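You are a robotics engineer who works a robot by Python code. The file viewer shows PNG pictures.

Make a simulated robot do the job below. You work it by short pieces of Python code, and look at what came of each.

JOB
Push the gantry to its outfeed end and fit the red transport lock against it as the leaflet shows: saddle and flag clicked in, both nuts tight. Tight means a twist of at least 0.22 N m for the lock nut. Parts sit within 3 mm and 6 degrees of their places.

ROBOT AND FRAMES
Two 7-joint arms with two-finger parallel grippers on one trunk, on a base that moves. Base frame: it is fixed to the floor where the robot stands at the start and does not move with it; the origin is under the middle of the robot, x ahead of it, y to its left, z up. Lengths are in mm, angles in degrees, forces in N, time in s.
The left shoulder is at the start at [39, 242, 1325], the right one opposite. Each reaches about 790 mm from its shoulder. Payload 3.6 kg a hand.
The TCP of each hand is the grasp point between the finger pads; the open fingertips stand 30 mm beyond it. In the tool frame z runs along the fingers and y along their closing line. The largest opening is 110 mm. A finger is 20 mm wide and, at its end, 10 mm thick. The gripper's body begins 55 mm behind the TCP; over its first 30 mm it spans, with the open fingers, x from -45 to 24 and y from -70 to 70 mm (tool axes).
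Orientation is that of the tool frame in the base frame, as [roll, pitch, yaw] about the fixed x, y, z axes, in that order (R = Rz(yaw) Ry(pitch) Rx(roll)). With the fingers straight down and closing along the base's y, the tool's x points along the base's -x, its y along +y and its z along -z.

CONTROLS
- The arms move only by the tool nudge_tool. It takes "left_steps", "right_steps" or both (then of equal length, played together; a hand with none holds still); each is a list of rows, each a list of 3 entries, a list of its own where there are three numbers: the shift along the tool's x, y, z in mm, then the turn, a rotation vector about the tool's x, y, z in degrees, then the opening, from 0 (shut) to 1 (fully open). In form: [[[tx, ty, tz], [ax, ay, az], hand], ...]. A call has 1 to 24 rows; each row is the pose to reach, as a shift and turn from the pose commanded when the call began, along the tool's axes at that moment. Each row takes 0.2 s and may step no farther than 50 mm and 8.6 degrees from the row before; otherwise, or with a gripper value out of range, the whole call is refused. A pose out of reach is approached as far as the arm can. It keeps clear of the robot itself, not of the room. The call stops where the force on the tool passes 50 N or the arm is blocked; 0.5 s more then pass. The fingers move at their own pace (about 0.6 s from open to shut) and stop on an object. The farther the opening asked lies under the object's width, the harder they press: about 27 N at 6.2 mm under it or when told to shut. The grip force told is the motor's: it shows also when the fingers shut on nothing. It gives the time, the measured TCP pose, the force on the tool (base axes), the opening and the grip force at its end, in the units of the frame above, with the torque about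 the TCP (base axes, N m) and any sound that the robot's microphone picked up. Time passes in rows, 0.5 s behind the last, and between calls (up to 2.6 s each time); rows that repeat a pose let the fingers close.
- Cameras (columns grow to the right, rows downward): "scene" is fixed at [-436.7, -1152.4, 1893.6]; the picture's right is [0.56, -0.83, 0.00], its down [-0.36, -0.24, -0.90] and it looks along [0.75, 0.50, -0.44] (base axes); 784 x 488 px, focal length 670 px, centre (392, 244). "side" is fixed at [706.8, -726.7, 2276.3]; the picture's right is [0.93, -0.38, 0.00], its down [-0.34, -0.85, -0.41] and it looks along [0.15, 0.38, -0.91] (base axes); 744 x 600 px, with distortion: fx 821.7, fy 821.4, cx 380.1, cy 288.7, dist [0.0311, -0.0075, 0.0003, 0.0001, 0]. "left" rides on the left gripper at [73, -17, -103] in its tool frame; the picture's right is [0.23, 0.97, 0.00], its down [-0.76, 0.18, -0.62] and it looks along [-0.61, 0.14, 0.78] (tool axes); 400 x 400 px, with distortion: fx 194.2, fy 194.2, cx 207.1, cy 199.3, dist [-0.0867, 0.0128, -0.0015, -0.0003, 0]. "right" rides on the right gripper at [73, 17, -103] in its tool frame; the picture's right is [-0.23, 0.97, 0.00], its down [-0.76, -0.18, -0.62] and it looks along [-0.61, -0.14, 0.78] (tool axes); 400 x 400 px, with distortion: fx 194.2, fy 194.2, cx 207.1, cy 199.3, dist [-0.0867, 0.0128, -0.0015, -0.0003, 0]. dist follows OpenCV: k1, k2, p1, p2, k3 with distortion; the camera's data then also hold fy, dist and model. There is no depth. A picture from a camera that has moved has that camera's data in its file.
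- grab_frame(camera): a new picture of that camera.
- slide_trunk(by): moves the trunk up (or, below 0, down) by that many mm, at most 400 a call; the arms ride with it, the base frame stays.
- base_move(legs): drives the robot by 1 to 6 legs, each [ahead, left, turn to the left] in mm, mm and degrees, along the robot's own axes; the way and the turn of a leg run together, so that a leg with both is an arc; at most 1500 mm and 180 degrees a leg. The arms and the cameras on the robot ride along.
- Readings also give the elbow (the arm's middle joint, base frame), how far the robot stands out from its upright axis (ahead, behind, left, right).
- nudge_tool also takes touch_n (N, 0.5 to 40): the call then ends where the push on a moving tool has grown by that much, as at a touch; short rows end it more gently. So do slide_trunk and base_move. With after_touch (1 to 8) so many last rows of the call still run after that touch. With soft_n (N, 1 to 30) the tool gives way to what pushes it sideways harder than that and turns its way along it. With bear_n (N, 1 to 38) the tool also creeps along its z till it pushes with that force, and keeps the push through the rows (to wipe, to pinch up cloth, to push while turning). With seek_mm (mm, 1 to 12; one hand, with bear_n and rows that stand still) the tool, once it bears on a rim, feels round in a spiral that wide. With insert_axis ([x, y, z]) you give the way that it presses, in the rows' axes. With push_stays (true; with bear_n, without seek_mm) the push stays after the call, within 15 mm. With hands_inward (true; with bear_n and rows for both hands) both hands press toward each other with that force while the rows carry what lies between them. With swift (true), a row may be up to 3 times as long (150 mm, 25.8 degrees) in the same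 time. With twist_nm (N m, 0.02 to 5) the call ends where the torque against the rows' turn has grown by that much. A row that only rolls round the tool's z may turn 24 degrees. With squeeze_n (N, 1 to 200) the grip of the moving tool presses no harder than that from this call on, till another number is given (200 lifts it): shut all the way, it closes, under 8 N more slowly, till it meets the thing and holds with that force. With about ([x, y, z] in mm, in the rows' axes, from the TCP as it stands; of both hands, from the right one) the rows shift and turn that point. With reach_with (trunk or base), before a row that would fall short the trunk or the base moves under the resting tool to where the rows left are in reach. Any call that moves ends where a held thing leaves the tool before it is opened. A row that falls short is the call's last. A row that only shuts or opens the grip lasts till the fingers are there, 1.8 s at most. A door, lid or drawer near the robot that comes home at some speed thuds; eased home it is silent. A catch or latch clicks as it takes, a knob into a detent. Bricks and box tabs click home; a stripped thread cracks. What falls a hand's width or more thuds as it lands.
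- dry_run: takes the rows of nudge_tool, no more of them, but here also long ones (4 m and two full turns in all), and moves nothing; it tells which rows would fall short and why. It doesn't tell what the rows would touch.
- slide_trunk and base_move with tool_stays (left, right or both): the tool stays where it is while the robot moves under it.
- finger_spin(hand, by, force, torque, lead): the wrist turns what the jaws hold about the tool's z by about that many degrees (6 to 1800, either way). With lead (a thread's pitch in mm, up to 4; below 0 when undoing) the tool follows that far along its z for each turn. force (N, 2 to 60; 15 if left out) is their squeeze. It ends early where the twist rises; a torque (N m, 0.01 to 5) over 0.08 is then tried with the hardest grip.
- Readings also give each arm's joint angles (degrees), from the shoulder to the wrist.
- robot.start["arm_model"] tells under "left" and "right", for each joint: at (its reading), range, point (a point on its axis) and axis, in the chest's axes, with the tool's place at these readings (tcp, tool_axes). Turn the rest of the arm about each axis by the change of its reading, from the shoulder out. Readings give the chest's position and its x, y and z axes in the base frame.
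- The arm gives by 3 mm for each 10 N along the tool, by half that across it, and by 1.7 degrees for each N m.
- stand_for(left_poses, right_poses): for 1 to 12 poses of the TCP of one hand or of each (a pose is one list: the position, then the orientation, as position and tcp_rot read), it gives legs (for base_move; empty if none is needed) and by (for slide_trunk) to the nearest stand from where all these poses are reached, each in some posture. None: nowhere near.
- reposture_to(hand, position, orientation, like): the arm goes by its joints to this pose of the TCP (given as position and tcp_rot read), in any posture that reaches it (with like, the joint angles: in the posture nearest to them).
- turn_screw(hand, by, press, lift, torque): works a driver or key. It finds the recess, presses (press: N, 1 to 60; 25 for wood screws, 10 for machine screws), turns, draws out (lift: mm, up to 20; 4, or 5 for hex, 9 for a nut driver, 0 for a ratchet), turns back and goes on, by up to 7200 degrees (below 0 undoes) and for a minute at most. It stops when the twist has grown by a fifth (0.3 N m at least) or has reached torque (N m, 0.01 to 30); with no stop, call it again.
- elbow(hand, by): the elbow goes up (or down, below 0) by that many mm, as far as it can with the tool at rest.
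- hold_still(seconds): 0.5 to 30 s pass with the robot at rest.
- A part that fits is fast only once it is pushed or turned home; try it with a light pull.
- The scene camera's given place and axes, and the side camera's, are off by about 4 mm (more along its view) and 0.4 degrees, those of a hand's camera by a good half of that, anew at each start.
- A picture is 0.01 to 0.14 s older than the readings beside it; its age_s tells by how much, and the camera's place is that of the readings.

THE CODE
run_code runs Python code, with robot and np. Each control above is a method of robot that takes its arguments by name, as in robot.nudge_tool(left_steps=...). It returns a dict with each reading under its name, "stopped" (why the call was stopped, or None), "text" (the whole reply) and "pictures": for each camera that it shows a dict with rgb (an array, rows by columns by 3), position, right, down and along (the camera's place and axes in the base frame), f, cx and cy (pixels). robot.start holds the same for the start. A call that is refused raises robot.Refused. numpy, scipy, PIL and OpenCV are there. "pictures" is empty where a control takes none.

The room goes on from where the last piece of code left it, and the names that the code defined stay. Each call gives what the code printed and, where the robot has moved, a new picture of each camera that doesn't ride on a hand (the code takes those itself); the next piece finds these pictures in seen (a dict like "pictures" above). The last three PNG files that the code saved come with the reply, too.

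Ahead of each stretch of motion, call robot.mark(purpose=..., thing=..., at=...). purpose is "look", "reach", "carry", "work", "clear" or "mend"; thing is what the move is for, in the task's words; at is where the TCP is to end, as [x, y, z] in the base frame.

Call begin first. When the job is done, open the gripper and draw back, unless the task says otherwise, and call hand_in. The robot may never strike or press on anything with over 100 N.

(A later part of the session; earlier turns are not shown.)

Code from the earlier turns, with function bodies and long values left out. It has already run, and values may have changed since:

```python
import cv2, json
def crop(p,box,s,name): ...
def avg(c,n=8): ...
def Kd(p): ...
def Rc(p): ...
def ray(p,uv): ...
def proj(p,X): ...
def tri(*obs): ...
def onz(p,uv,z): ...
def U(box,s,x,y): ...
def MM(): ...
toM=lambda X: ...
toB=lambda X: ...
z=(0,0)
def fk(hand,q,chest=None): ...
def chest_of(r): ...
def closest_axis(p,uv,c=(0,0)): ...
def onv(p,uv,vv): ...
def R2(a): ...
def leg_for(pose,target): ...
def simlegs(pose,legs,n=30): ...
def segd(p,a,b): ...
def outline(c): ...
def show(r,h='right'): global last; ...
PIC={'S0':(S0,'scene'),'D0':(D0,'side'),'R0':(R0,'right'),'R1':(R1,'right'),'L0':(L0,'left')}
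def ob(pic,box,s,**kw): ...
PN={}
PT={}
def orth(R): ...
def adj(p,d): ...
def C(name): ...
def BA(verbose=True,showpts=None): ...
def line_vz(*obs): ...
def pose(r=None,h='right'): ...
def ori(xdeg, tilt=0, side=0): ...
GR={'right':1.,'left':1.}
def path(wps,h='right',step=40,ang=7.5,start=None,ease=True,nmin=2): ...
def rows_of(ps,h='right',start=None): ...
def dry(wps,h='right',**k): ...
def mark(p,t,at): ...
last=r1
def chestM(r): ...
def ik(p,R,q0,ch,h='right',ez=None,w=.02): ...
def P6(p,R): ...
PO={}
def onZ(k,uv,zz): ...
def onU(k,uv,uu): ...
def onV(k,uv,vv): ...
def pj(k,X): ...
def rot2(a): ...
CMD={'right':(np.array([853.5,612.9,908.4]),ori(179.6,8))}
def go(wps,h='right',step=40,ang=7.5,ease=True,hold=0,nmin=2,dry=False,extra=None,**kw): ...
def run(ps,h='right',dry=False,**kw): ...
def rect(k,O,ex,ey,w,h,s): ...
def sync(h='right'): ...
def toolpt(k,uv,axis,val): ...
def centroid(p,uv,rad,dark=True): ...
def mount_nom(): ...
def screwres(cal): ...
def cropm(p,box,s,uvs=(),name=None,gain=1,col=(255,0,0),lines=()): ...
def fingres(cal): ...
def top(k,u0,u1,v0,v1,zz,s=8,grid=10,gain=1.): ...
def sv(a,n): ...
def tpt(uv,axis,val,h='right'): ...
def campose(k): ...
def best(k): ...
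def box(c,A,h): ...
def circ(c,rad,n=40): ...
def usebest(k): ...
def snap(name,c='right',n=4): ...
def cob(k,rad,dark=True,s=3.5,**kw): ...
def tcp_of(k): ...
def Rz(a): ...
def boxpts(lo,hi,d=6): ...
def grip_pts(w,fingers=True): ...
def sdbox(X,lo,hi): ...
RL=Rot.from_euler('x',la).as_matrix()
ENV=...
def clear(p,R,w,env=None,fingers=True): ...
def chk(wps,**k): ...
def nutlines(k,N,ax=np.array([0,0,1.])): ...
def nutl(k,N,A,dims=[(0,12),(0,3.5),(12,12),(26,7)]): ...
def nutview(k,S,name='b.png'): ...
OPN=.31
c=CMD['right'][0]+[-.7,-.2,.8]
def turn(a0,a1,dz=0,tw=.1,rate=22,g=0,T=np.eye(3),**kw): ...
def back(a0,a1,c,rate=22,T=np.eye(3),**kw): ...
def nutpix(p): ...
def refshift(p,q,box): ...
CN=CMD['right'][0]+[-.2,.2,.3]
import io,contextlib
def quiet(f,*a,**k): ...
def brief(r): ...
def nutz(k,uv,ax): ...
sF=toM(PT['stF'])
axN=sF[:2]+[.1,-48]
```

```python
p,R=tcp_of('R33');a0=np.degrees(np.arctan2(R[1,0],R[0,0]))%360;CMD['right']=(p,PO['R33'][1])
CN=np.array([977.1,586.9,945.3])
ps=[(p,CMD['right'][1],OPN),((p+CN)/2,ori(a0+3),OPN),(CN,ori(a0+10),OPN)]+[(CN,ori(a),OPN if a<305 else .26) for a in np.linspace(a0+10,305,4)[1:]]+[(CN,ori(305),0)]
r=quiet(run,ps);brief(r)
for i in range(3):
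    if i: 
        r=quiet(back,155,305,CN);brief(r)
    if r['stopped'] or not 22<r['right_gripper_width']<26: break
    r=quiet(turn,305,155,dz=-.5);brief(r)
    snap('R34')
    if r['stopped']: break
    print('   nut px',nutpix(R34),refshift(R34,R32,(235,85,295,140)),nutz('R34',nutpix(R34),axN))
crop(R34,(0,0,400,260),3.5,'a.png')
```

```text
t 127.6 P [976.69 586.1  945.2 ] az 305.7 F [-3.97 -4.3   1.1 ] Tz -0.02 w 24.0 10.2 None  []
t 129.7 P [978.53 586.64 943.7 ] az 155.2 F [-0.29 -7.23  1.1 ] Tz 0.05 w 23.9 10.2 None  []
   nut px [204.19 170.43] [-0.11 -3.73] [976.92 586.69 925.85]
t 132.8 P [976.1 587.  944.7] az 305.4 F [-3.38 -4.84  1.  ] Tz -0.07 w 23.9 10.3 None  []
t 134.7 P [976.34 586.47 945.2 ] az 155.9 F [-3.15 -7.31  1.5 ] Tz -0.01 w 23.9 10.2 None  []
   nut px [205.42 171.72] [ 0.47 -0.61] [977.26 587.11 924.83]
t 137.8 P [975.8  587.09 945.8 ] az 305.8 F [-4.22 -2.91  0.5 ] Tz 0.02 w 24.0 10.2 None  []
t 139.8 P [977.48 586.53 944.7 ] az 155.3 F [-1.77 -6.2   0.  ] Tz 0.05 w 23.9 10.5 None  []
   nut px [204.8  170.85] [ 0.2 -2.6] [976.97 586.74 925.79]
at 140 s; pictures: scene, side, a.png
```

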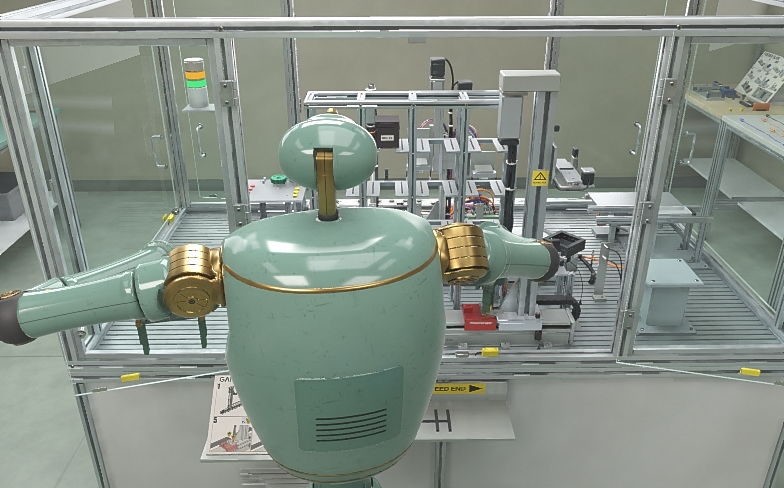

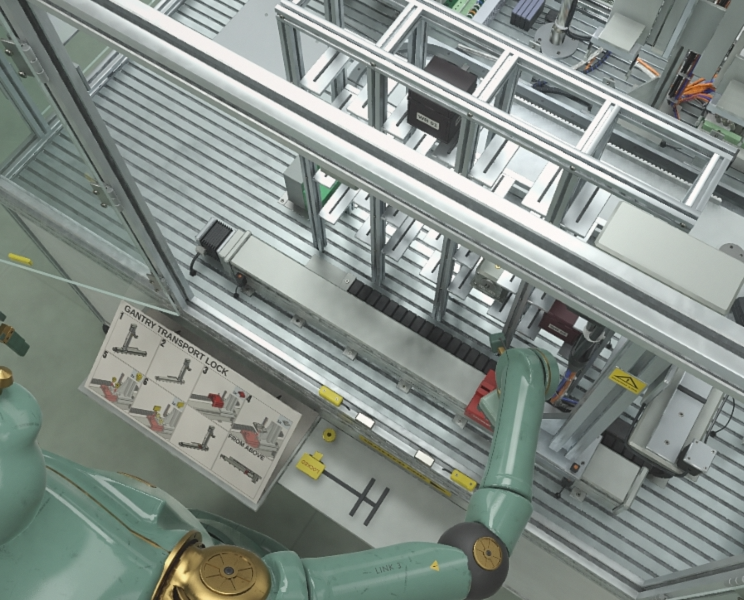

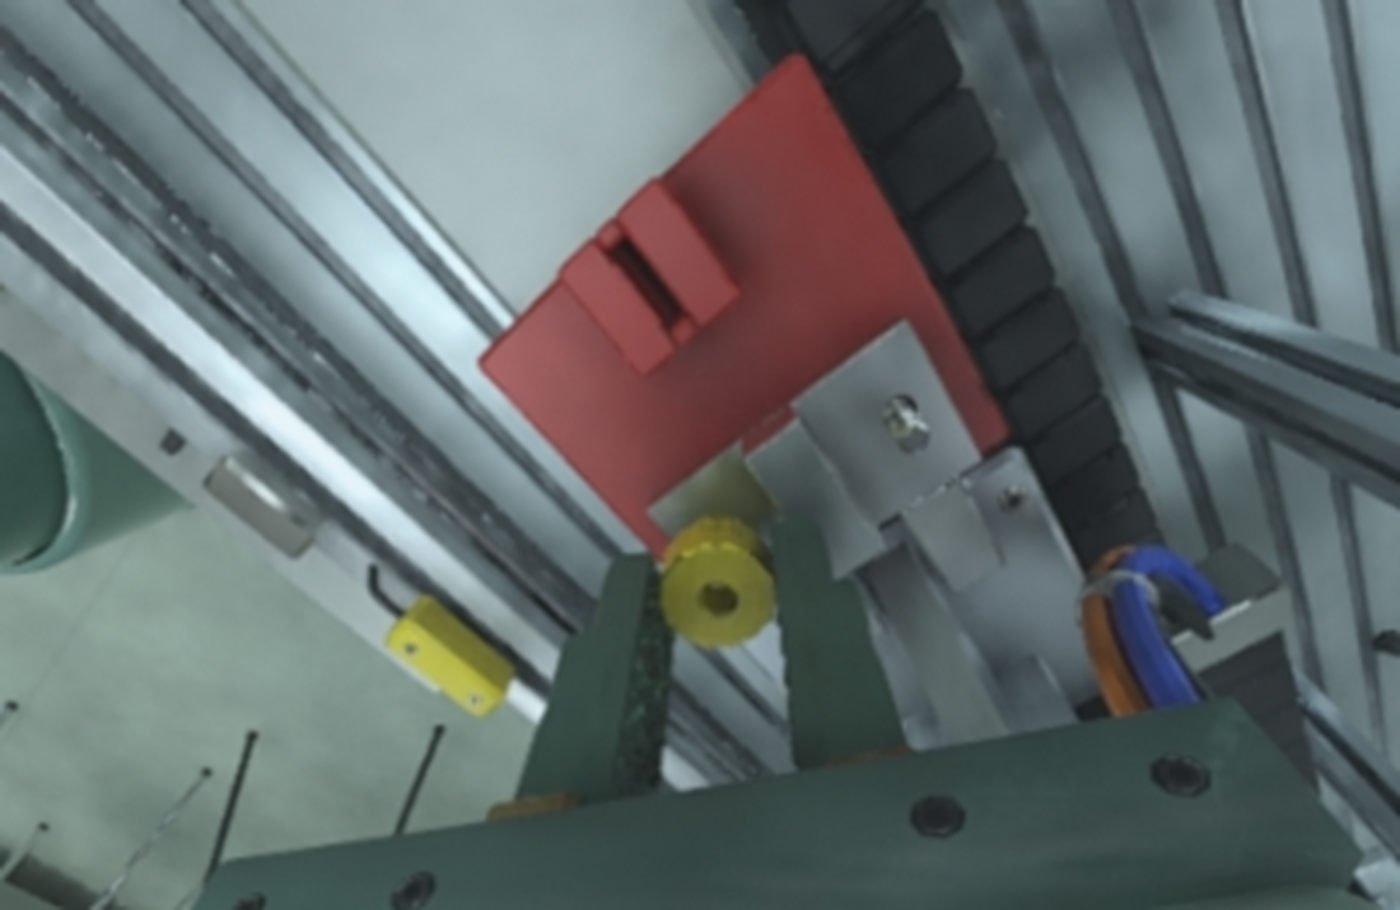

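```python
CMD['right']=(CMD['right'][0]+[.9,1.7,0],CMD['right'][1])
for i in range(5):
    r=quiet(back,155,305,CN);brief(r)
    if r['stopped'] or not 22<r['right_gripper_width']<26: break
    r=quiet(turn,305,155,dz=-.5);brief(r)
    snap('R34')
    if r['stopped']: break
    print('   nut px',nutpix(R34),refshift(R34,R32,(235,85,295,140)),nutz('R34',nutpix(R34),axN))
crop(R34,(0,0,400,260),3.5,'a.png')
```

```text
t 142.9 P [976.72 586.32 944.1 ] az 305.5 F [-1.8  -1.18  0.  ] Tz 0.03 w 23.9 10.2 None  []
t 144.7 P [976.27 586.03 946.  ] az 155.2 F [-0.54 -0.6   1.2 ] Tz 0.0 w 23.9 10.5 None  []
   nut px [205.43 172.11] [-0.01 -0.45] [976.4  586.02 926.66]
t 147.7 P [976.26 586.52 945.8 ] az 305.5 F [-0.33 -1.35  0.2 ] Tz 0.0 w 23.9 10.6 None  []
t 149.6 P [976.36 586.33 945.  ] az 155.5 F [-0.83 -1.01  2.  ] Tz 0.03 w 23.9 10.7 None  []
   nut px [205.32 171.78] [0.24 0.05] [976.66 586.35 924.51]
t 152.3 P [976.77 586.04 945.4 ] az 305.6 F [-1.57 -0.85  0.5 ] Tz -0.02 w 23.9 11.1 None  []
t 154.4 P [976.61 586.16 945.  ] az 155.3 F [-2.05 -1.01  0.6 ] Tz 0.0 w 23.9 10.5 None  []
   nut px [205.33 171.42] [-0.1  -0.55] [976.74 586.45 924.51]
t 157.3 P [976.39 587.77 946.5 ] az 305.6 F [-0.02 -0.72  0.3 ] Tz 0.02 w 23.9 10.5 None  []
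t 159.1 P [975.7 585.2 944.9] az 155.3 F [-2.86  1.14  0.6 ] Tz 0.05 w 23.9 9.9 None  []
   nut px [205.26 172.01] [0.25 0.37] [976.24 585.82 924.6 ]
t 162.2 P [975.72 587.51 944.8 ] az 305.3 F [-2.3 -1.2  0.5] Tz -0.07 w 23.9 10.4 None  []
t 163.1 P [975.56 587.98 944.6 ] az 290.6 F [-0.61  0.18  0.9 ] Tz -0.08 w 23.9 10.4 stopped in row 3 (right hand): the torque grew by the amount asked; the commanded pose is now the measured one  []
at 163 s; pictures: scene, side, a.png
```

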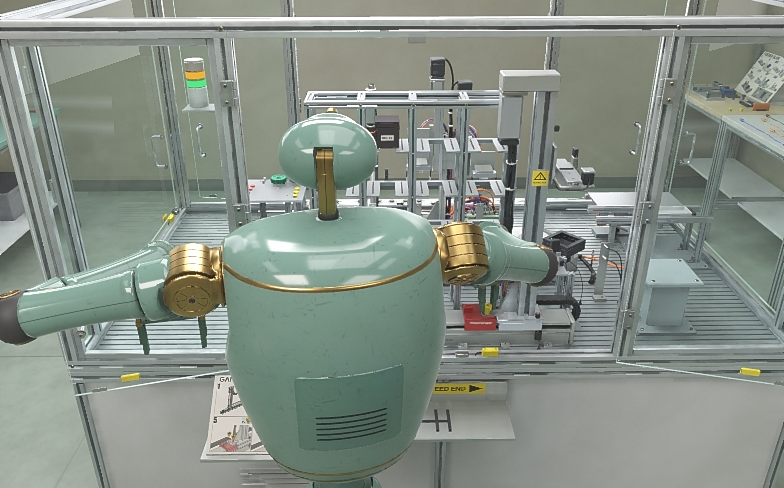

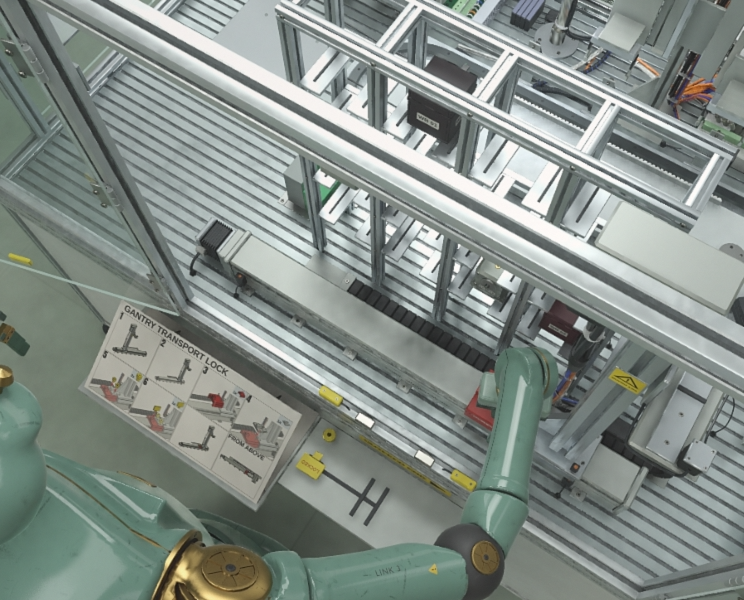

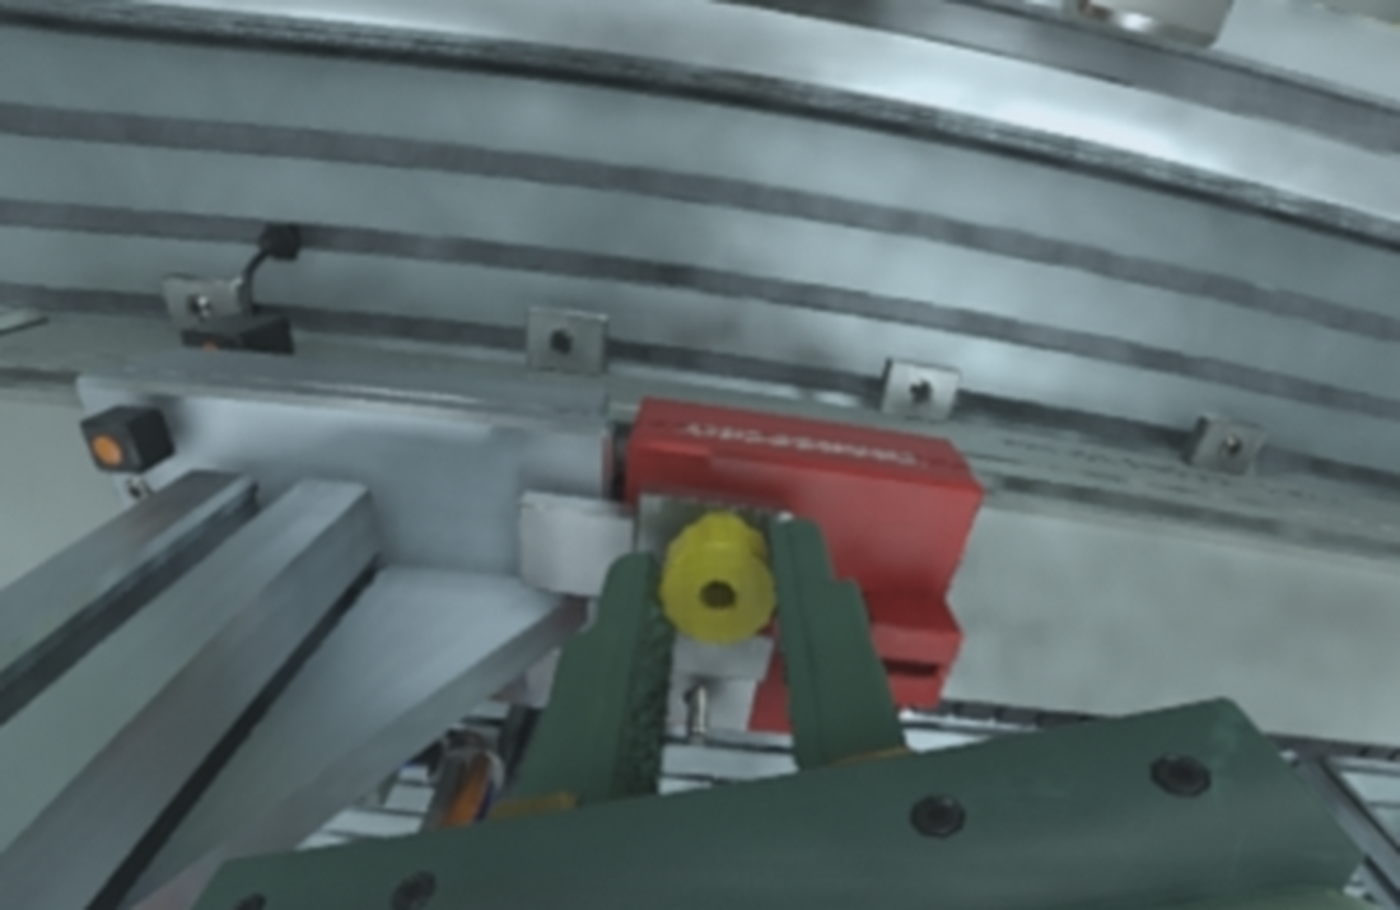

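```python
def azof(R): return np.degrees(np.arctan2(R[1,0],R[0,0]))%360
def roll(degs,g=0,**kw):
    c,R=CMD['right'];return run([(c,R@Rz(a),g) for a in degs],**kw)
CMD['right']=(np.array([976.5,587,944.8]),PO['R34'][1])
r=quiet(roll,[0,2,4,6,8,10],squeeze_n=200,twist_nm=.38);brief(r)
for i in range(5):
    if r['stopped'] or r['right_moment'][2]>.3: break
    r=quiet(roll,[2,4,6],twist_nm=max(.12,.38-max(0,r['right_moment'][2])));brief(r)
```

```text
t 165.2 P [975.7  587.65 944.6 ] az 281.6 F [ 0.1  -0.56  0.7 ] Tz 0.21 w 23.4 25.9 None  []
t 166.2 P [975.7  588.01 944.6 ] az 275.1 F [ 0.88 -0.49 -0.3 ] Tz 0.25 w 23.4 26.0 None  []
t 167.0 P [975.76 588.09 944.7 ] az 269.6 F [ 0.57 -0.4  -0.2 ] Tz 0.29 w 23.6 26.0 None  []
t 168.0 P [976.27 586.03 945.2 ] az 263.1 F [-0.36  1.23  0.4 ] Tz 0.23 w 23.9 26.9 None  []
t 169.0 P [976.23 585.44 945.3 ] az 257.1 F [-0.59  0.9  -0.5 ] Tz 0.15 w 24.0 26.7 None  []
t 169.9 P [976.35 585.97 945.3 ] az 251.3 F [ 0.91 -0.27  0.6 ] Tz 0.14 w 24.0 27.0 None  []
at 170 s; pictures: scene, side
```

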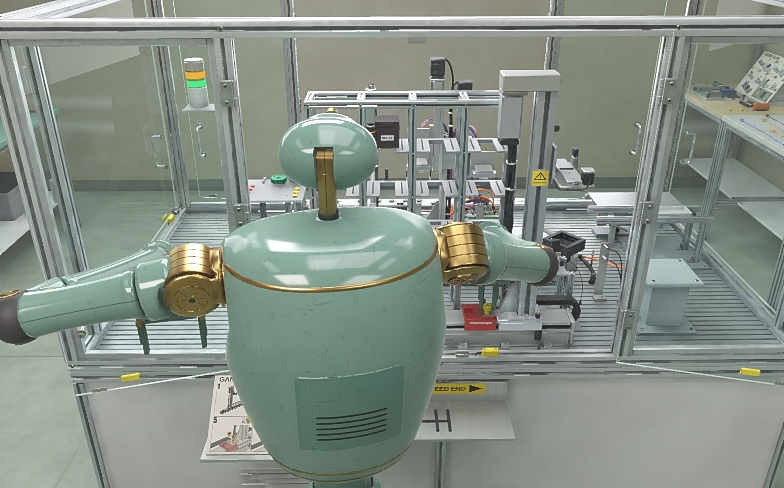

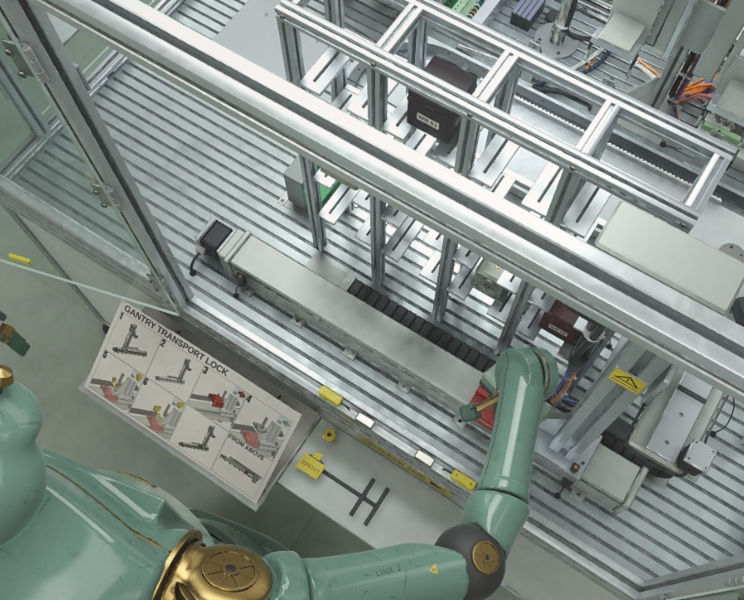

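```python
r=quiet(roll,[4,8]);brief(r)
for i in range(4):
    r=quiet(roll,[3]);brief(r)
    if r['right_gripper_width']>23.75 and i>0: break
```

```text
t 170.6 P [976.69 586.1  946.2 ] az 243.0 F [ 0.52 -0.48 -0.6 ] Tz 0.13 w 23.4 26.4 None  []
t 171.0 P [976.86 586.35 946.2 ] az 240.4 F [ 0.57 -0.4  -0.5 ] Tz 0.23 w 23.4 26.2 None  []
t 171.4 P [976.69 586.1  946.2 ] az 237.2 F [-1.56 -0.49 -0.2 ] Tz 0.29 w 23.4 26.8 None  []
t 172.1 P [976.83 586.12 946.2 ] az 234.5 F [-2.23  2.04 -0.5 ] Tz 0.25 w 23.5 26.9 None  []
t 172.6 P [976.54 585.71 946.2 ] az 231.3 F [-1.62  1.01  1.2 ] Tz 0.25 w 24.0 27.1 None  []
at 173 s; pictures: scene, side
```

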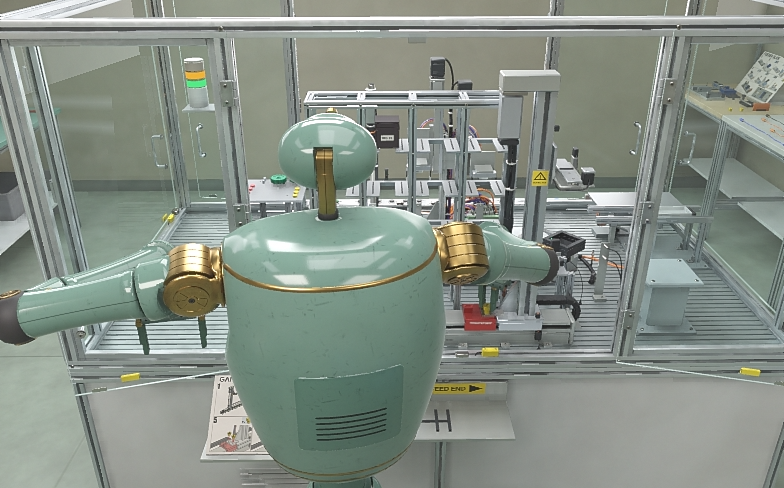

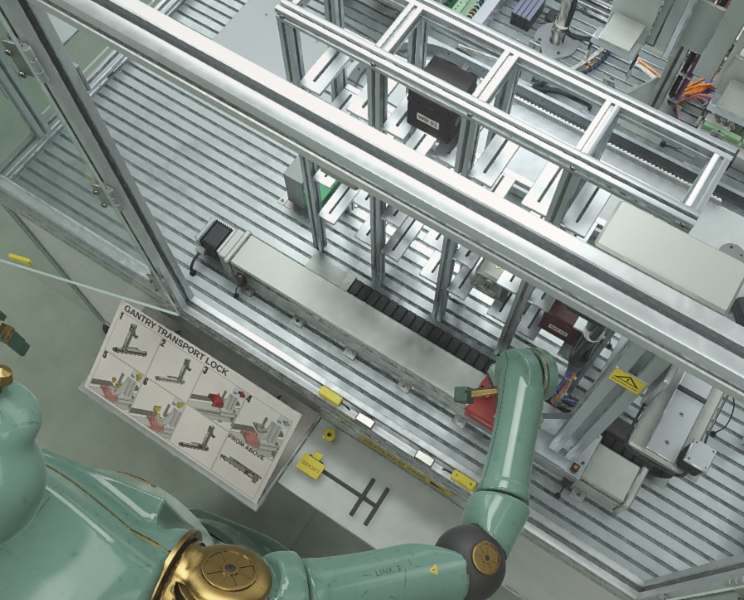

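```python
N1=toM(PT['nut1']);print(N1,toM(PT['leafTR']),toM(PT['leafBR']))
def clear2(p,R,w):
    X=p+grip_pts(w)@R.T;o={}
    for k,b in ENV.items():
        d=sdbox(X,*b);o[k]=(d.min(),d.argmin())
    d=sdbox((X-[0,255,699])@RL,(245,0,-4),(669,202,1));o['leaf']=(d.min(),d.argmin())
    G=grip_pts(w);return [(k,round(float(v[0]),1),G[v[1]].round().tolist()) for k,v in sorted(o.items(),key=lambda a:a[1][0])[:2]]
for az in(290,295,300,305,310):
    for t in(28,32,36,40):
        R=ori(az,t);print(az,t,clear2(N1-[0,0,6]-R@[0,0,22],R,33))
```

```text
[712.21 429.96 724.31] [668.   416.02 819.46] [668.16 255.19 699.68]
290 28 [('leaf', -0.7, [-24.0, 58.0, -61.0]), ('wall', 5.1, [-10.0, -26.0, 30.0])]
290 32 [('leaf', -1.0, [-18.0, 58.0, -55.0]), ('wall', 5.0, [-10.0, -26.0, 30.0])]
290 36 [('leaf', -2.4, [-24.0, 58.0, -55.0]), ('wall', 5.0, [-10.0, -26.0, 30.0])]
290 40 [('leaf', -0.6, [-24.0, 58.0, -55.0]), ('wall', 4.9, [-10.0, -26.0, 30.0])]
295 28 [('leaf', -1.1, [-24.0, 58.0, -55.0]), ('wall', 3.4, [-10.0, -26.0, 30.0])]
295 32 [('leaf', -0.7, [-24.0, 58.0, -55.0]), ('wall', 3.3, [-10.0, -26.0, 30.0])]
295 36 [('leaf', 1.6, [-24.0, 58.0, -55.0]), ('wall', 3.2, [-10.0, -26.0, 30.0])]
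295 40 [('wall', 3.2, [-10.0, -26.0, 30.0]), ('leaf', 3.9, [-24.0, 58.0, -55.0])]
300 28 [('leaf', 0.5, [-24.0, 58.0, -55.0]), ('wall', 1.9, [-10.0, -26.0, 30.0])]
300 32 [('wall', 1.8, [-10.0, -26.0, 30.0]), ('leaf', 3.2, [-24.0, 58.0, -55.0])]
300 36 [('wall', 1.7, [-10.0, -26.0, 30.0]), ('leaf', 6.2, [-24.0, 58.0, -55.0])]
300 40 [('wall', 1.7, [-10.0, -26.0, 30.0]), ('tray', 8.3, [10.0, 16.0, 30.0])]
305 28 [('wall', 0.5, [-10.0, -26.0, 30.0]), ('leaf', 4.3, [-24.0, 58.0, -55.0])]
305 32 [('wall', 0.4, [-10.0, -26.0, 30.0]), ('leaf', 7.8, [-24.0, 58.0, -55.0])]
305 36 [('wall', 0.4, [-10.0, -26.0, 30.0]), ('tray', 8.5, [10.0, 16.0, 30.0])]
305 40 [('wall', 0.4, [-10.0, -26.0, 30.0]), ('tray', 8.3, [10.0, 16.0, 30.0])]
310 28 [('wall', -0.6, [-10.0, -26.0, 30.0]), ('leaf', 8.7, [-24.0, 58.0, -55.0])]
310 32 [('wall', -0.7, [-10.0, -26.0, 30.0]), ('tray', 8.7, [10.0, 16.0, 30.0])]
310 36 [('wall', -0.8, [-10.0, -26.0, 30.0]), ('tray', 8.5, [10.0, 16.0, 30.0])]
310 40 [('wall', -0.8, [-10.0, -26.0, 30.0]), ('tray', 8.3, [10.0, 16.0, 30.0])]
at 173 s; pictures: none, as the robot has not moved
```

```python
Rn1=ori(302,31);G1=N1-[0,0,6]-Rn1@[-3,0,22];print(G1,clear2(G1,Rn1,33))
c,R=CMD['right'];c=np.array([976.7,586.1,946.]);CMD['right']=(c,R)
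pre=G1-Rn1[:,2]*26+[1,-2,0]
W=[(c+[-1,-3,25],None,.3),((900,470,955),ori(262,12),.3),((795,365,860),ori(295,28),.3),(pre,Rn1,.3)]
GR['right']=.3;chk(W);chk(W+[(G1,Rn1,.3)])
ps=[(c,R,.3)]+path(W,start=(c,R),step=35)
run(ps+[(G1,Rn1,.3)],dry=True)
mark('clear','lock nut',c+[-1,-3,25])
mark('reach','lock nut',G1)
r=run(ps)
snap('R35');print(PO['R35'][0],pre);crop(R35,(0,0,400,260),3.5,'a.png')
sv(top('R35',682,742,402,457,724.3,16,gain=1.5),'b.png')
```

```text
[719.58 418.17 735.63] [('wall', 3.4, [-10.0, -26.0, 30.0]), ('leaf', 5.5, [-24.0, 58.0, -55.0])]
min clearance (np.float64(16.8), 'wall') [727.68 404.82 757.91]
min clearance (np.float64(3.4), 'wall') [719.58 418.17 735.63]
18 rows: every row is in reach
t 176.6 stop: None | M [727.53 405.47 756.6 ] x [ 0.46 -0.73 -0.51] z [-0.28  0.43 -0.86] F [-0.06 -0.08  0.1 ] T [ 0.03 -0.01 -0.01] w 32.9 0.0
   q [18.4, 40.8, -71.1, 91.1, 13.8, -44.5, 67.9] elb [ 994.  222. 1085.] base [602.61  24.53] 46.3 chest z 1328.0
   extra {"right joints allow a turn about the tool's z of": [180.0, -310.0]}
   meas-cmd [-0.14  0.65 -1.31] [-0.18  0.09  0.3 ]
[728.17 405.45 756.59] [727.68 404.82 757.91]
at 177 s; pictures: scene, side, a.png, b.png
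```

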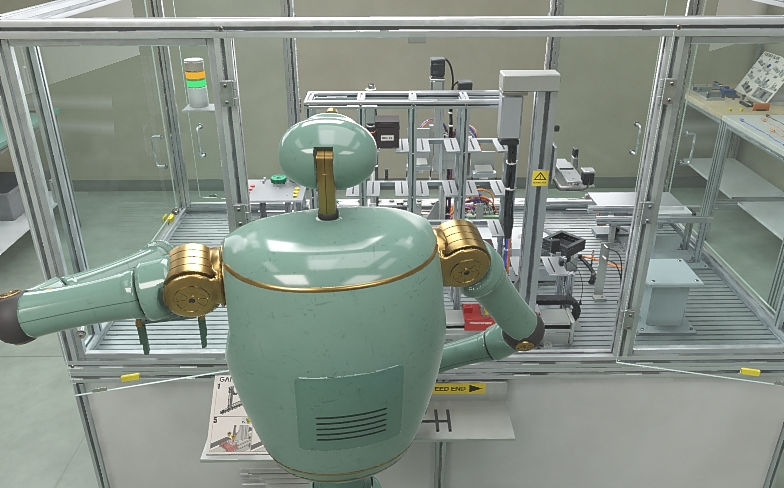

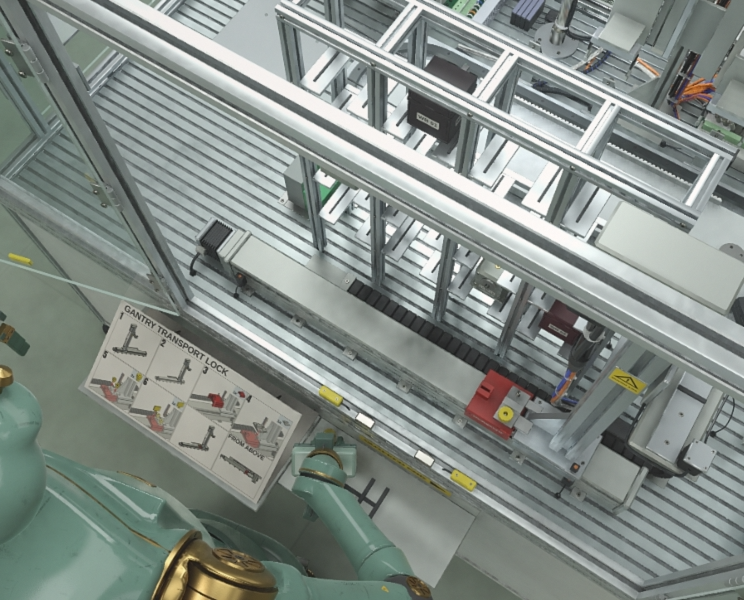

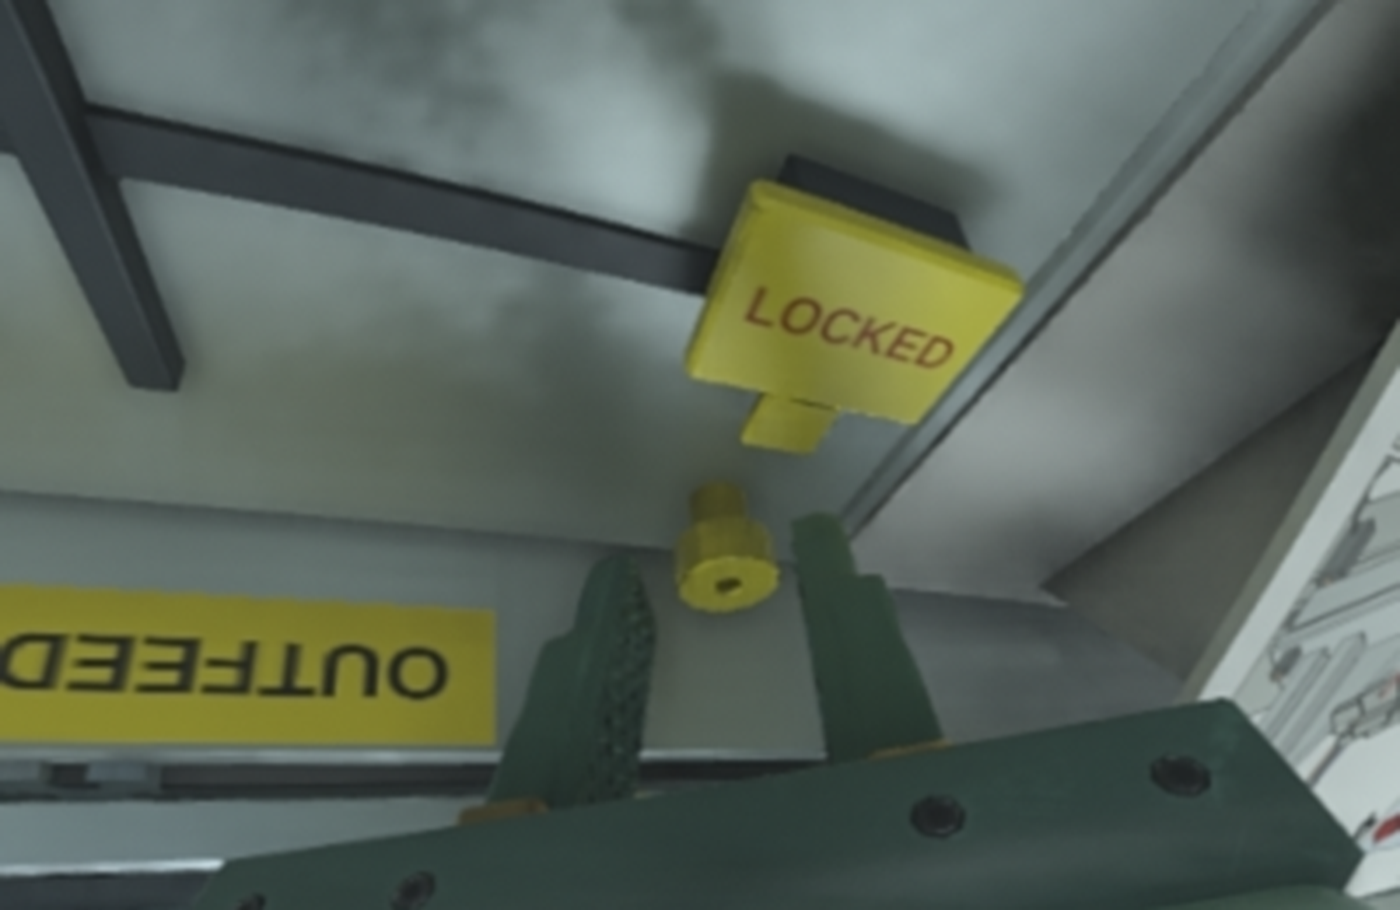

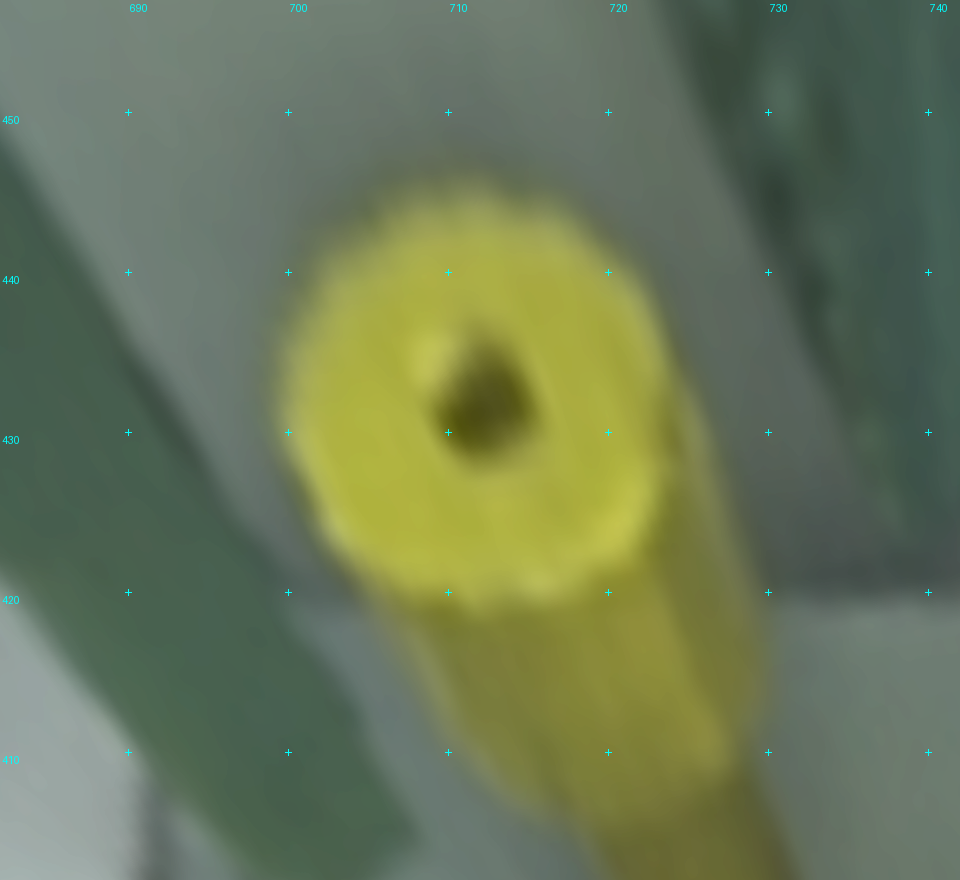

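```python
CMD['right']=(PO['R35'][0],CMD['right'][1])
G1b=G1+[.4,.4,.5]
r=go([(G1b,None,.3)],step=5,touch_n=4)
snap('R36');p,R=PO['R36'];print(p,G1b);crop(R36,(0,0,400,260),3.5,'a.png')
sv(top('R36',682,742,402,457,725,16,gain=1.5),'b.png')
```

```text
t 178.5 stop: None | M [719.84 418.39 735.9 ] x [ 0.46 -0.73 -0.51] z [-0.28  0.43 -0.86] F [-0.62 -0.54  0.  ] T [ 0.02 -0.   -0.02] w 32.9 0.0
   q [20.8, 37.0, -73.1, 83.4, 13.0, -40.4, 67.3] elb [ 977.  230. 1078.] base [602.61  24.53] 46.3 chest z 1328.5
   extra {"right joints allow a turn about the tool's z of": [180.0, -310.0]}
   meas-cmd [-0.14 -0.18 -0.23] [-0.18  0.09  0.3 ]
[720.12 418.5  735.54] [719.98 418.57 736.13]
at 179 s; pictures: scene, side, a.png, b.png
```

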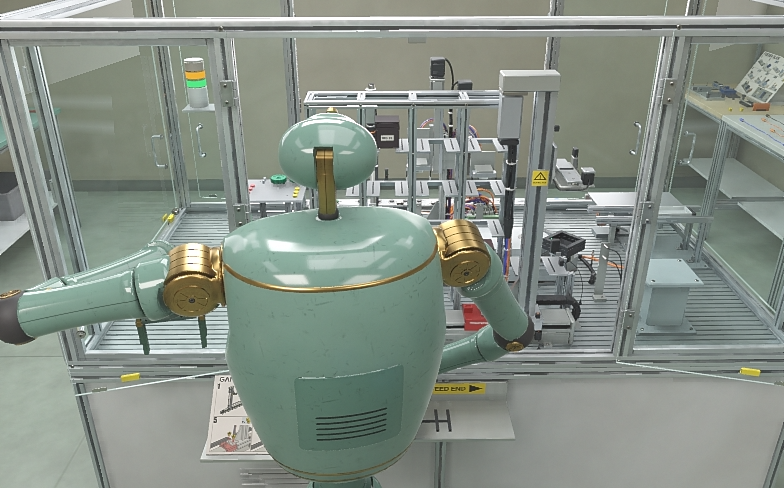

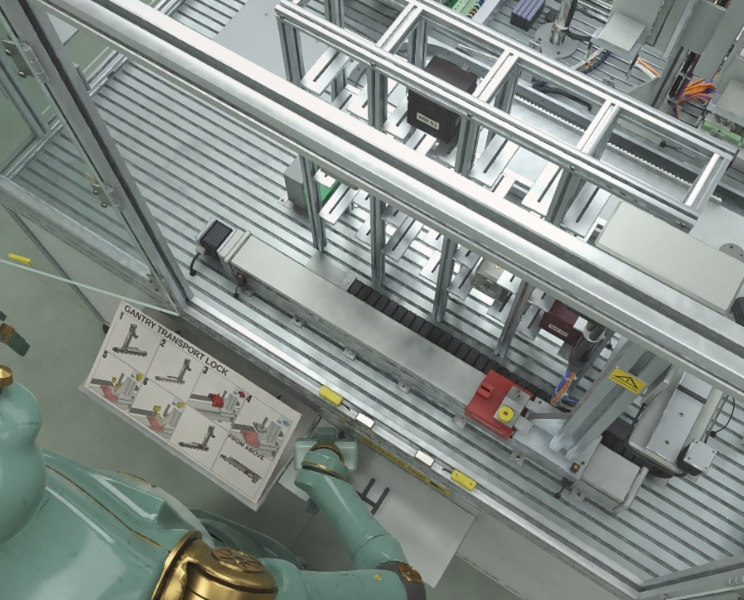

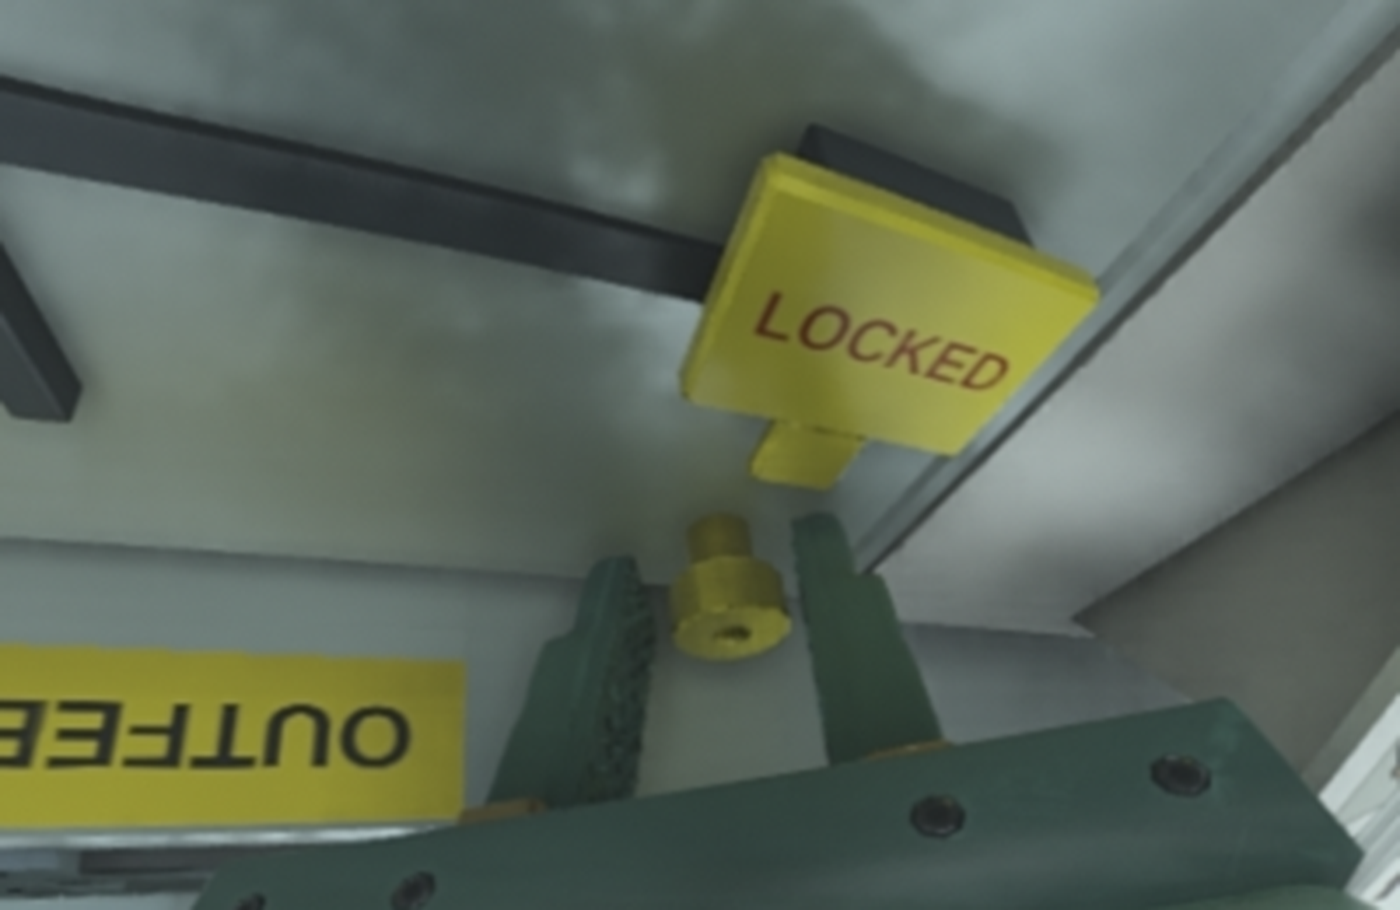

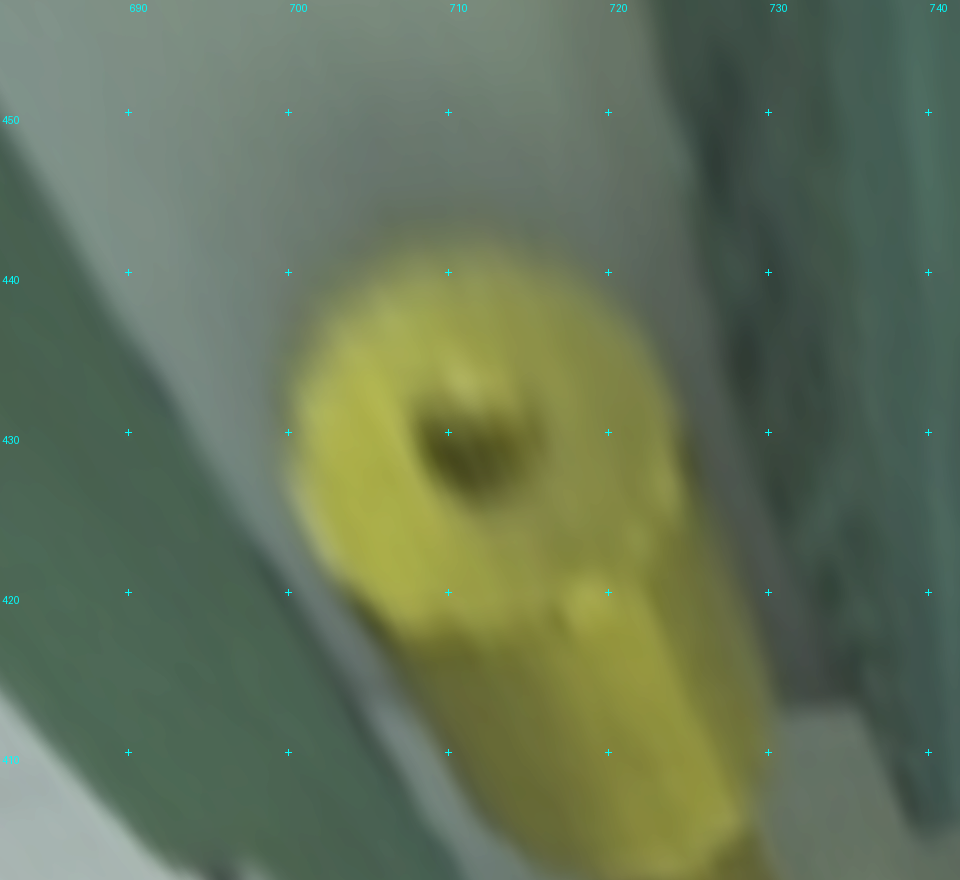

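```python
c,R=CMD['right'];c=c+R[:,1]*.9
r=run([(c,R,.3),(c,R,0)],squeeze_n=6)
snap('R37');p,R=PO['R37'];print(p)
sv(top('R37',682,742,402,457,724.8,16,gain=1.5),'b.png')
Nt=np.array([712.1,430,724.8]);NT=R.T@(Nt-p);NA=R.T@[0,0,1.];print(NT,NA)
def nutview0(k,name='a.png',extra=[]):
    p,R=PO[k];q=PIC[k][0]
    sv(np.hstack([cropm(q,(175,110,245,200),11,gain=1.4),cropm(q,(175,110,245,200),11,gain=1.4,lines=nutl(k,p+R@NT,R@NA)+extra,col=(0,255,255))]),name)
nutview0('R37')
```

```text
t 179.6 stop: None | M [717.04 416.81 735.8 ] x [ 0.46 -0.73 -0.51] z [-0.28  0.43 -0.86] F [-0.63  0.32 -0.8 ] T [-0.03  0.01 -0.02] w 24.0 7.3
   q [20.8, 36.8, -73.0, 83.2, 13.0, -40.5, 67.3] elb [ 976.  227. 1078.] base [602.61  24.53] 46.3 chest z 1328.5
   extra {"right joints allow a turn about the tool's z of": [180.0, -310.0]}
   meas-cmd [-2.18 -1.28 -0.33] [-0.26  0.04  0.2 ]
[717.7  417.44 735.8 ]
[-6.05 -1.99 16.42] [-0.51  0.   -0.86]
at 180 s; pictures: scene, side, b.png, a.png
```

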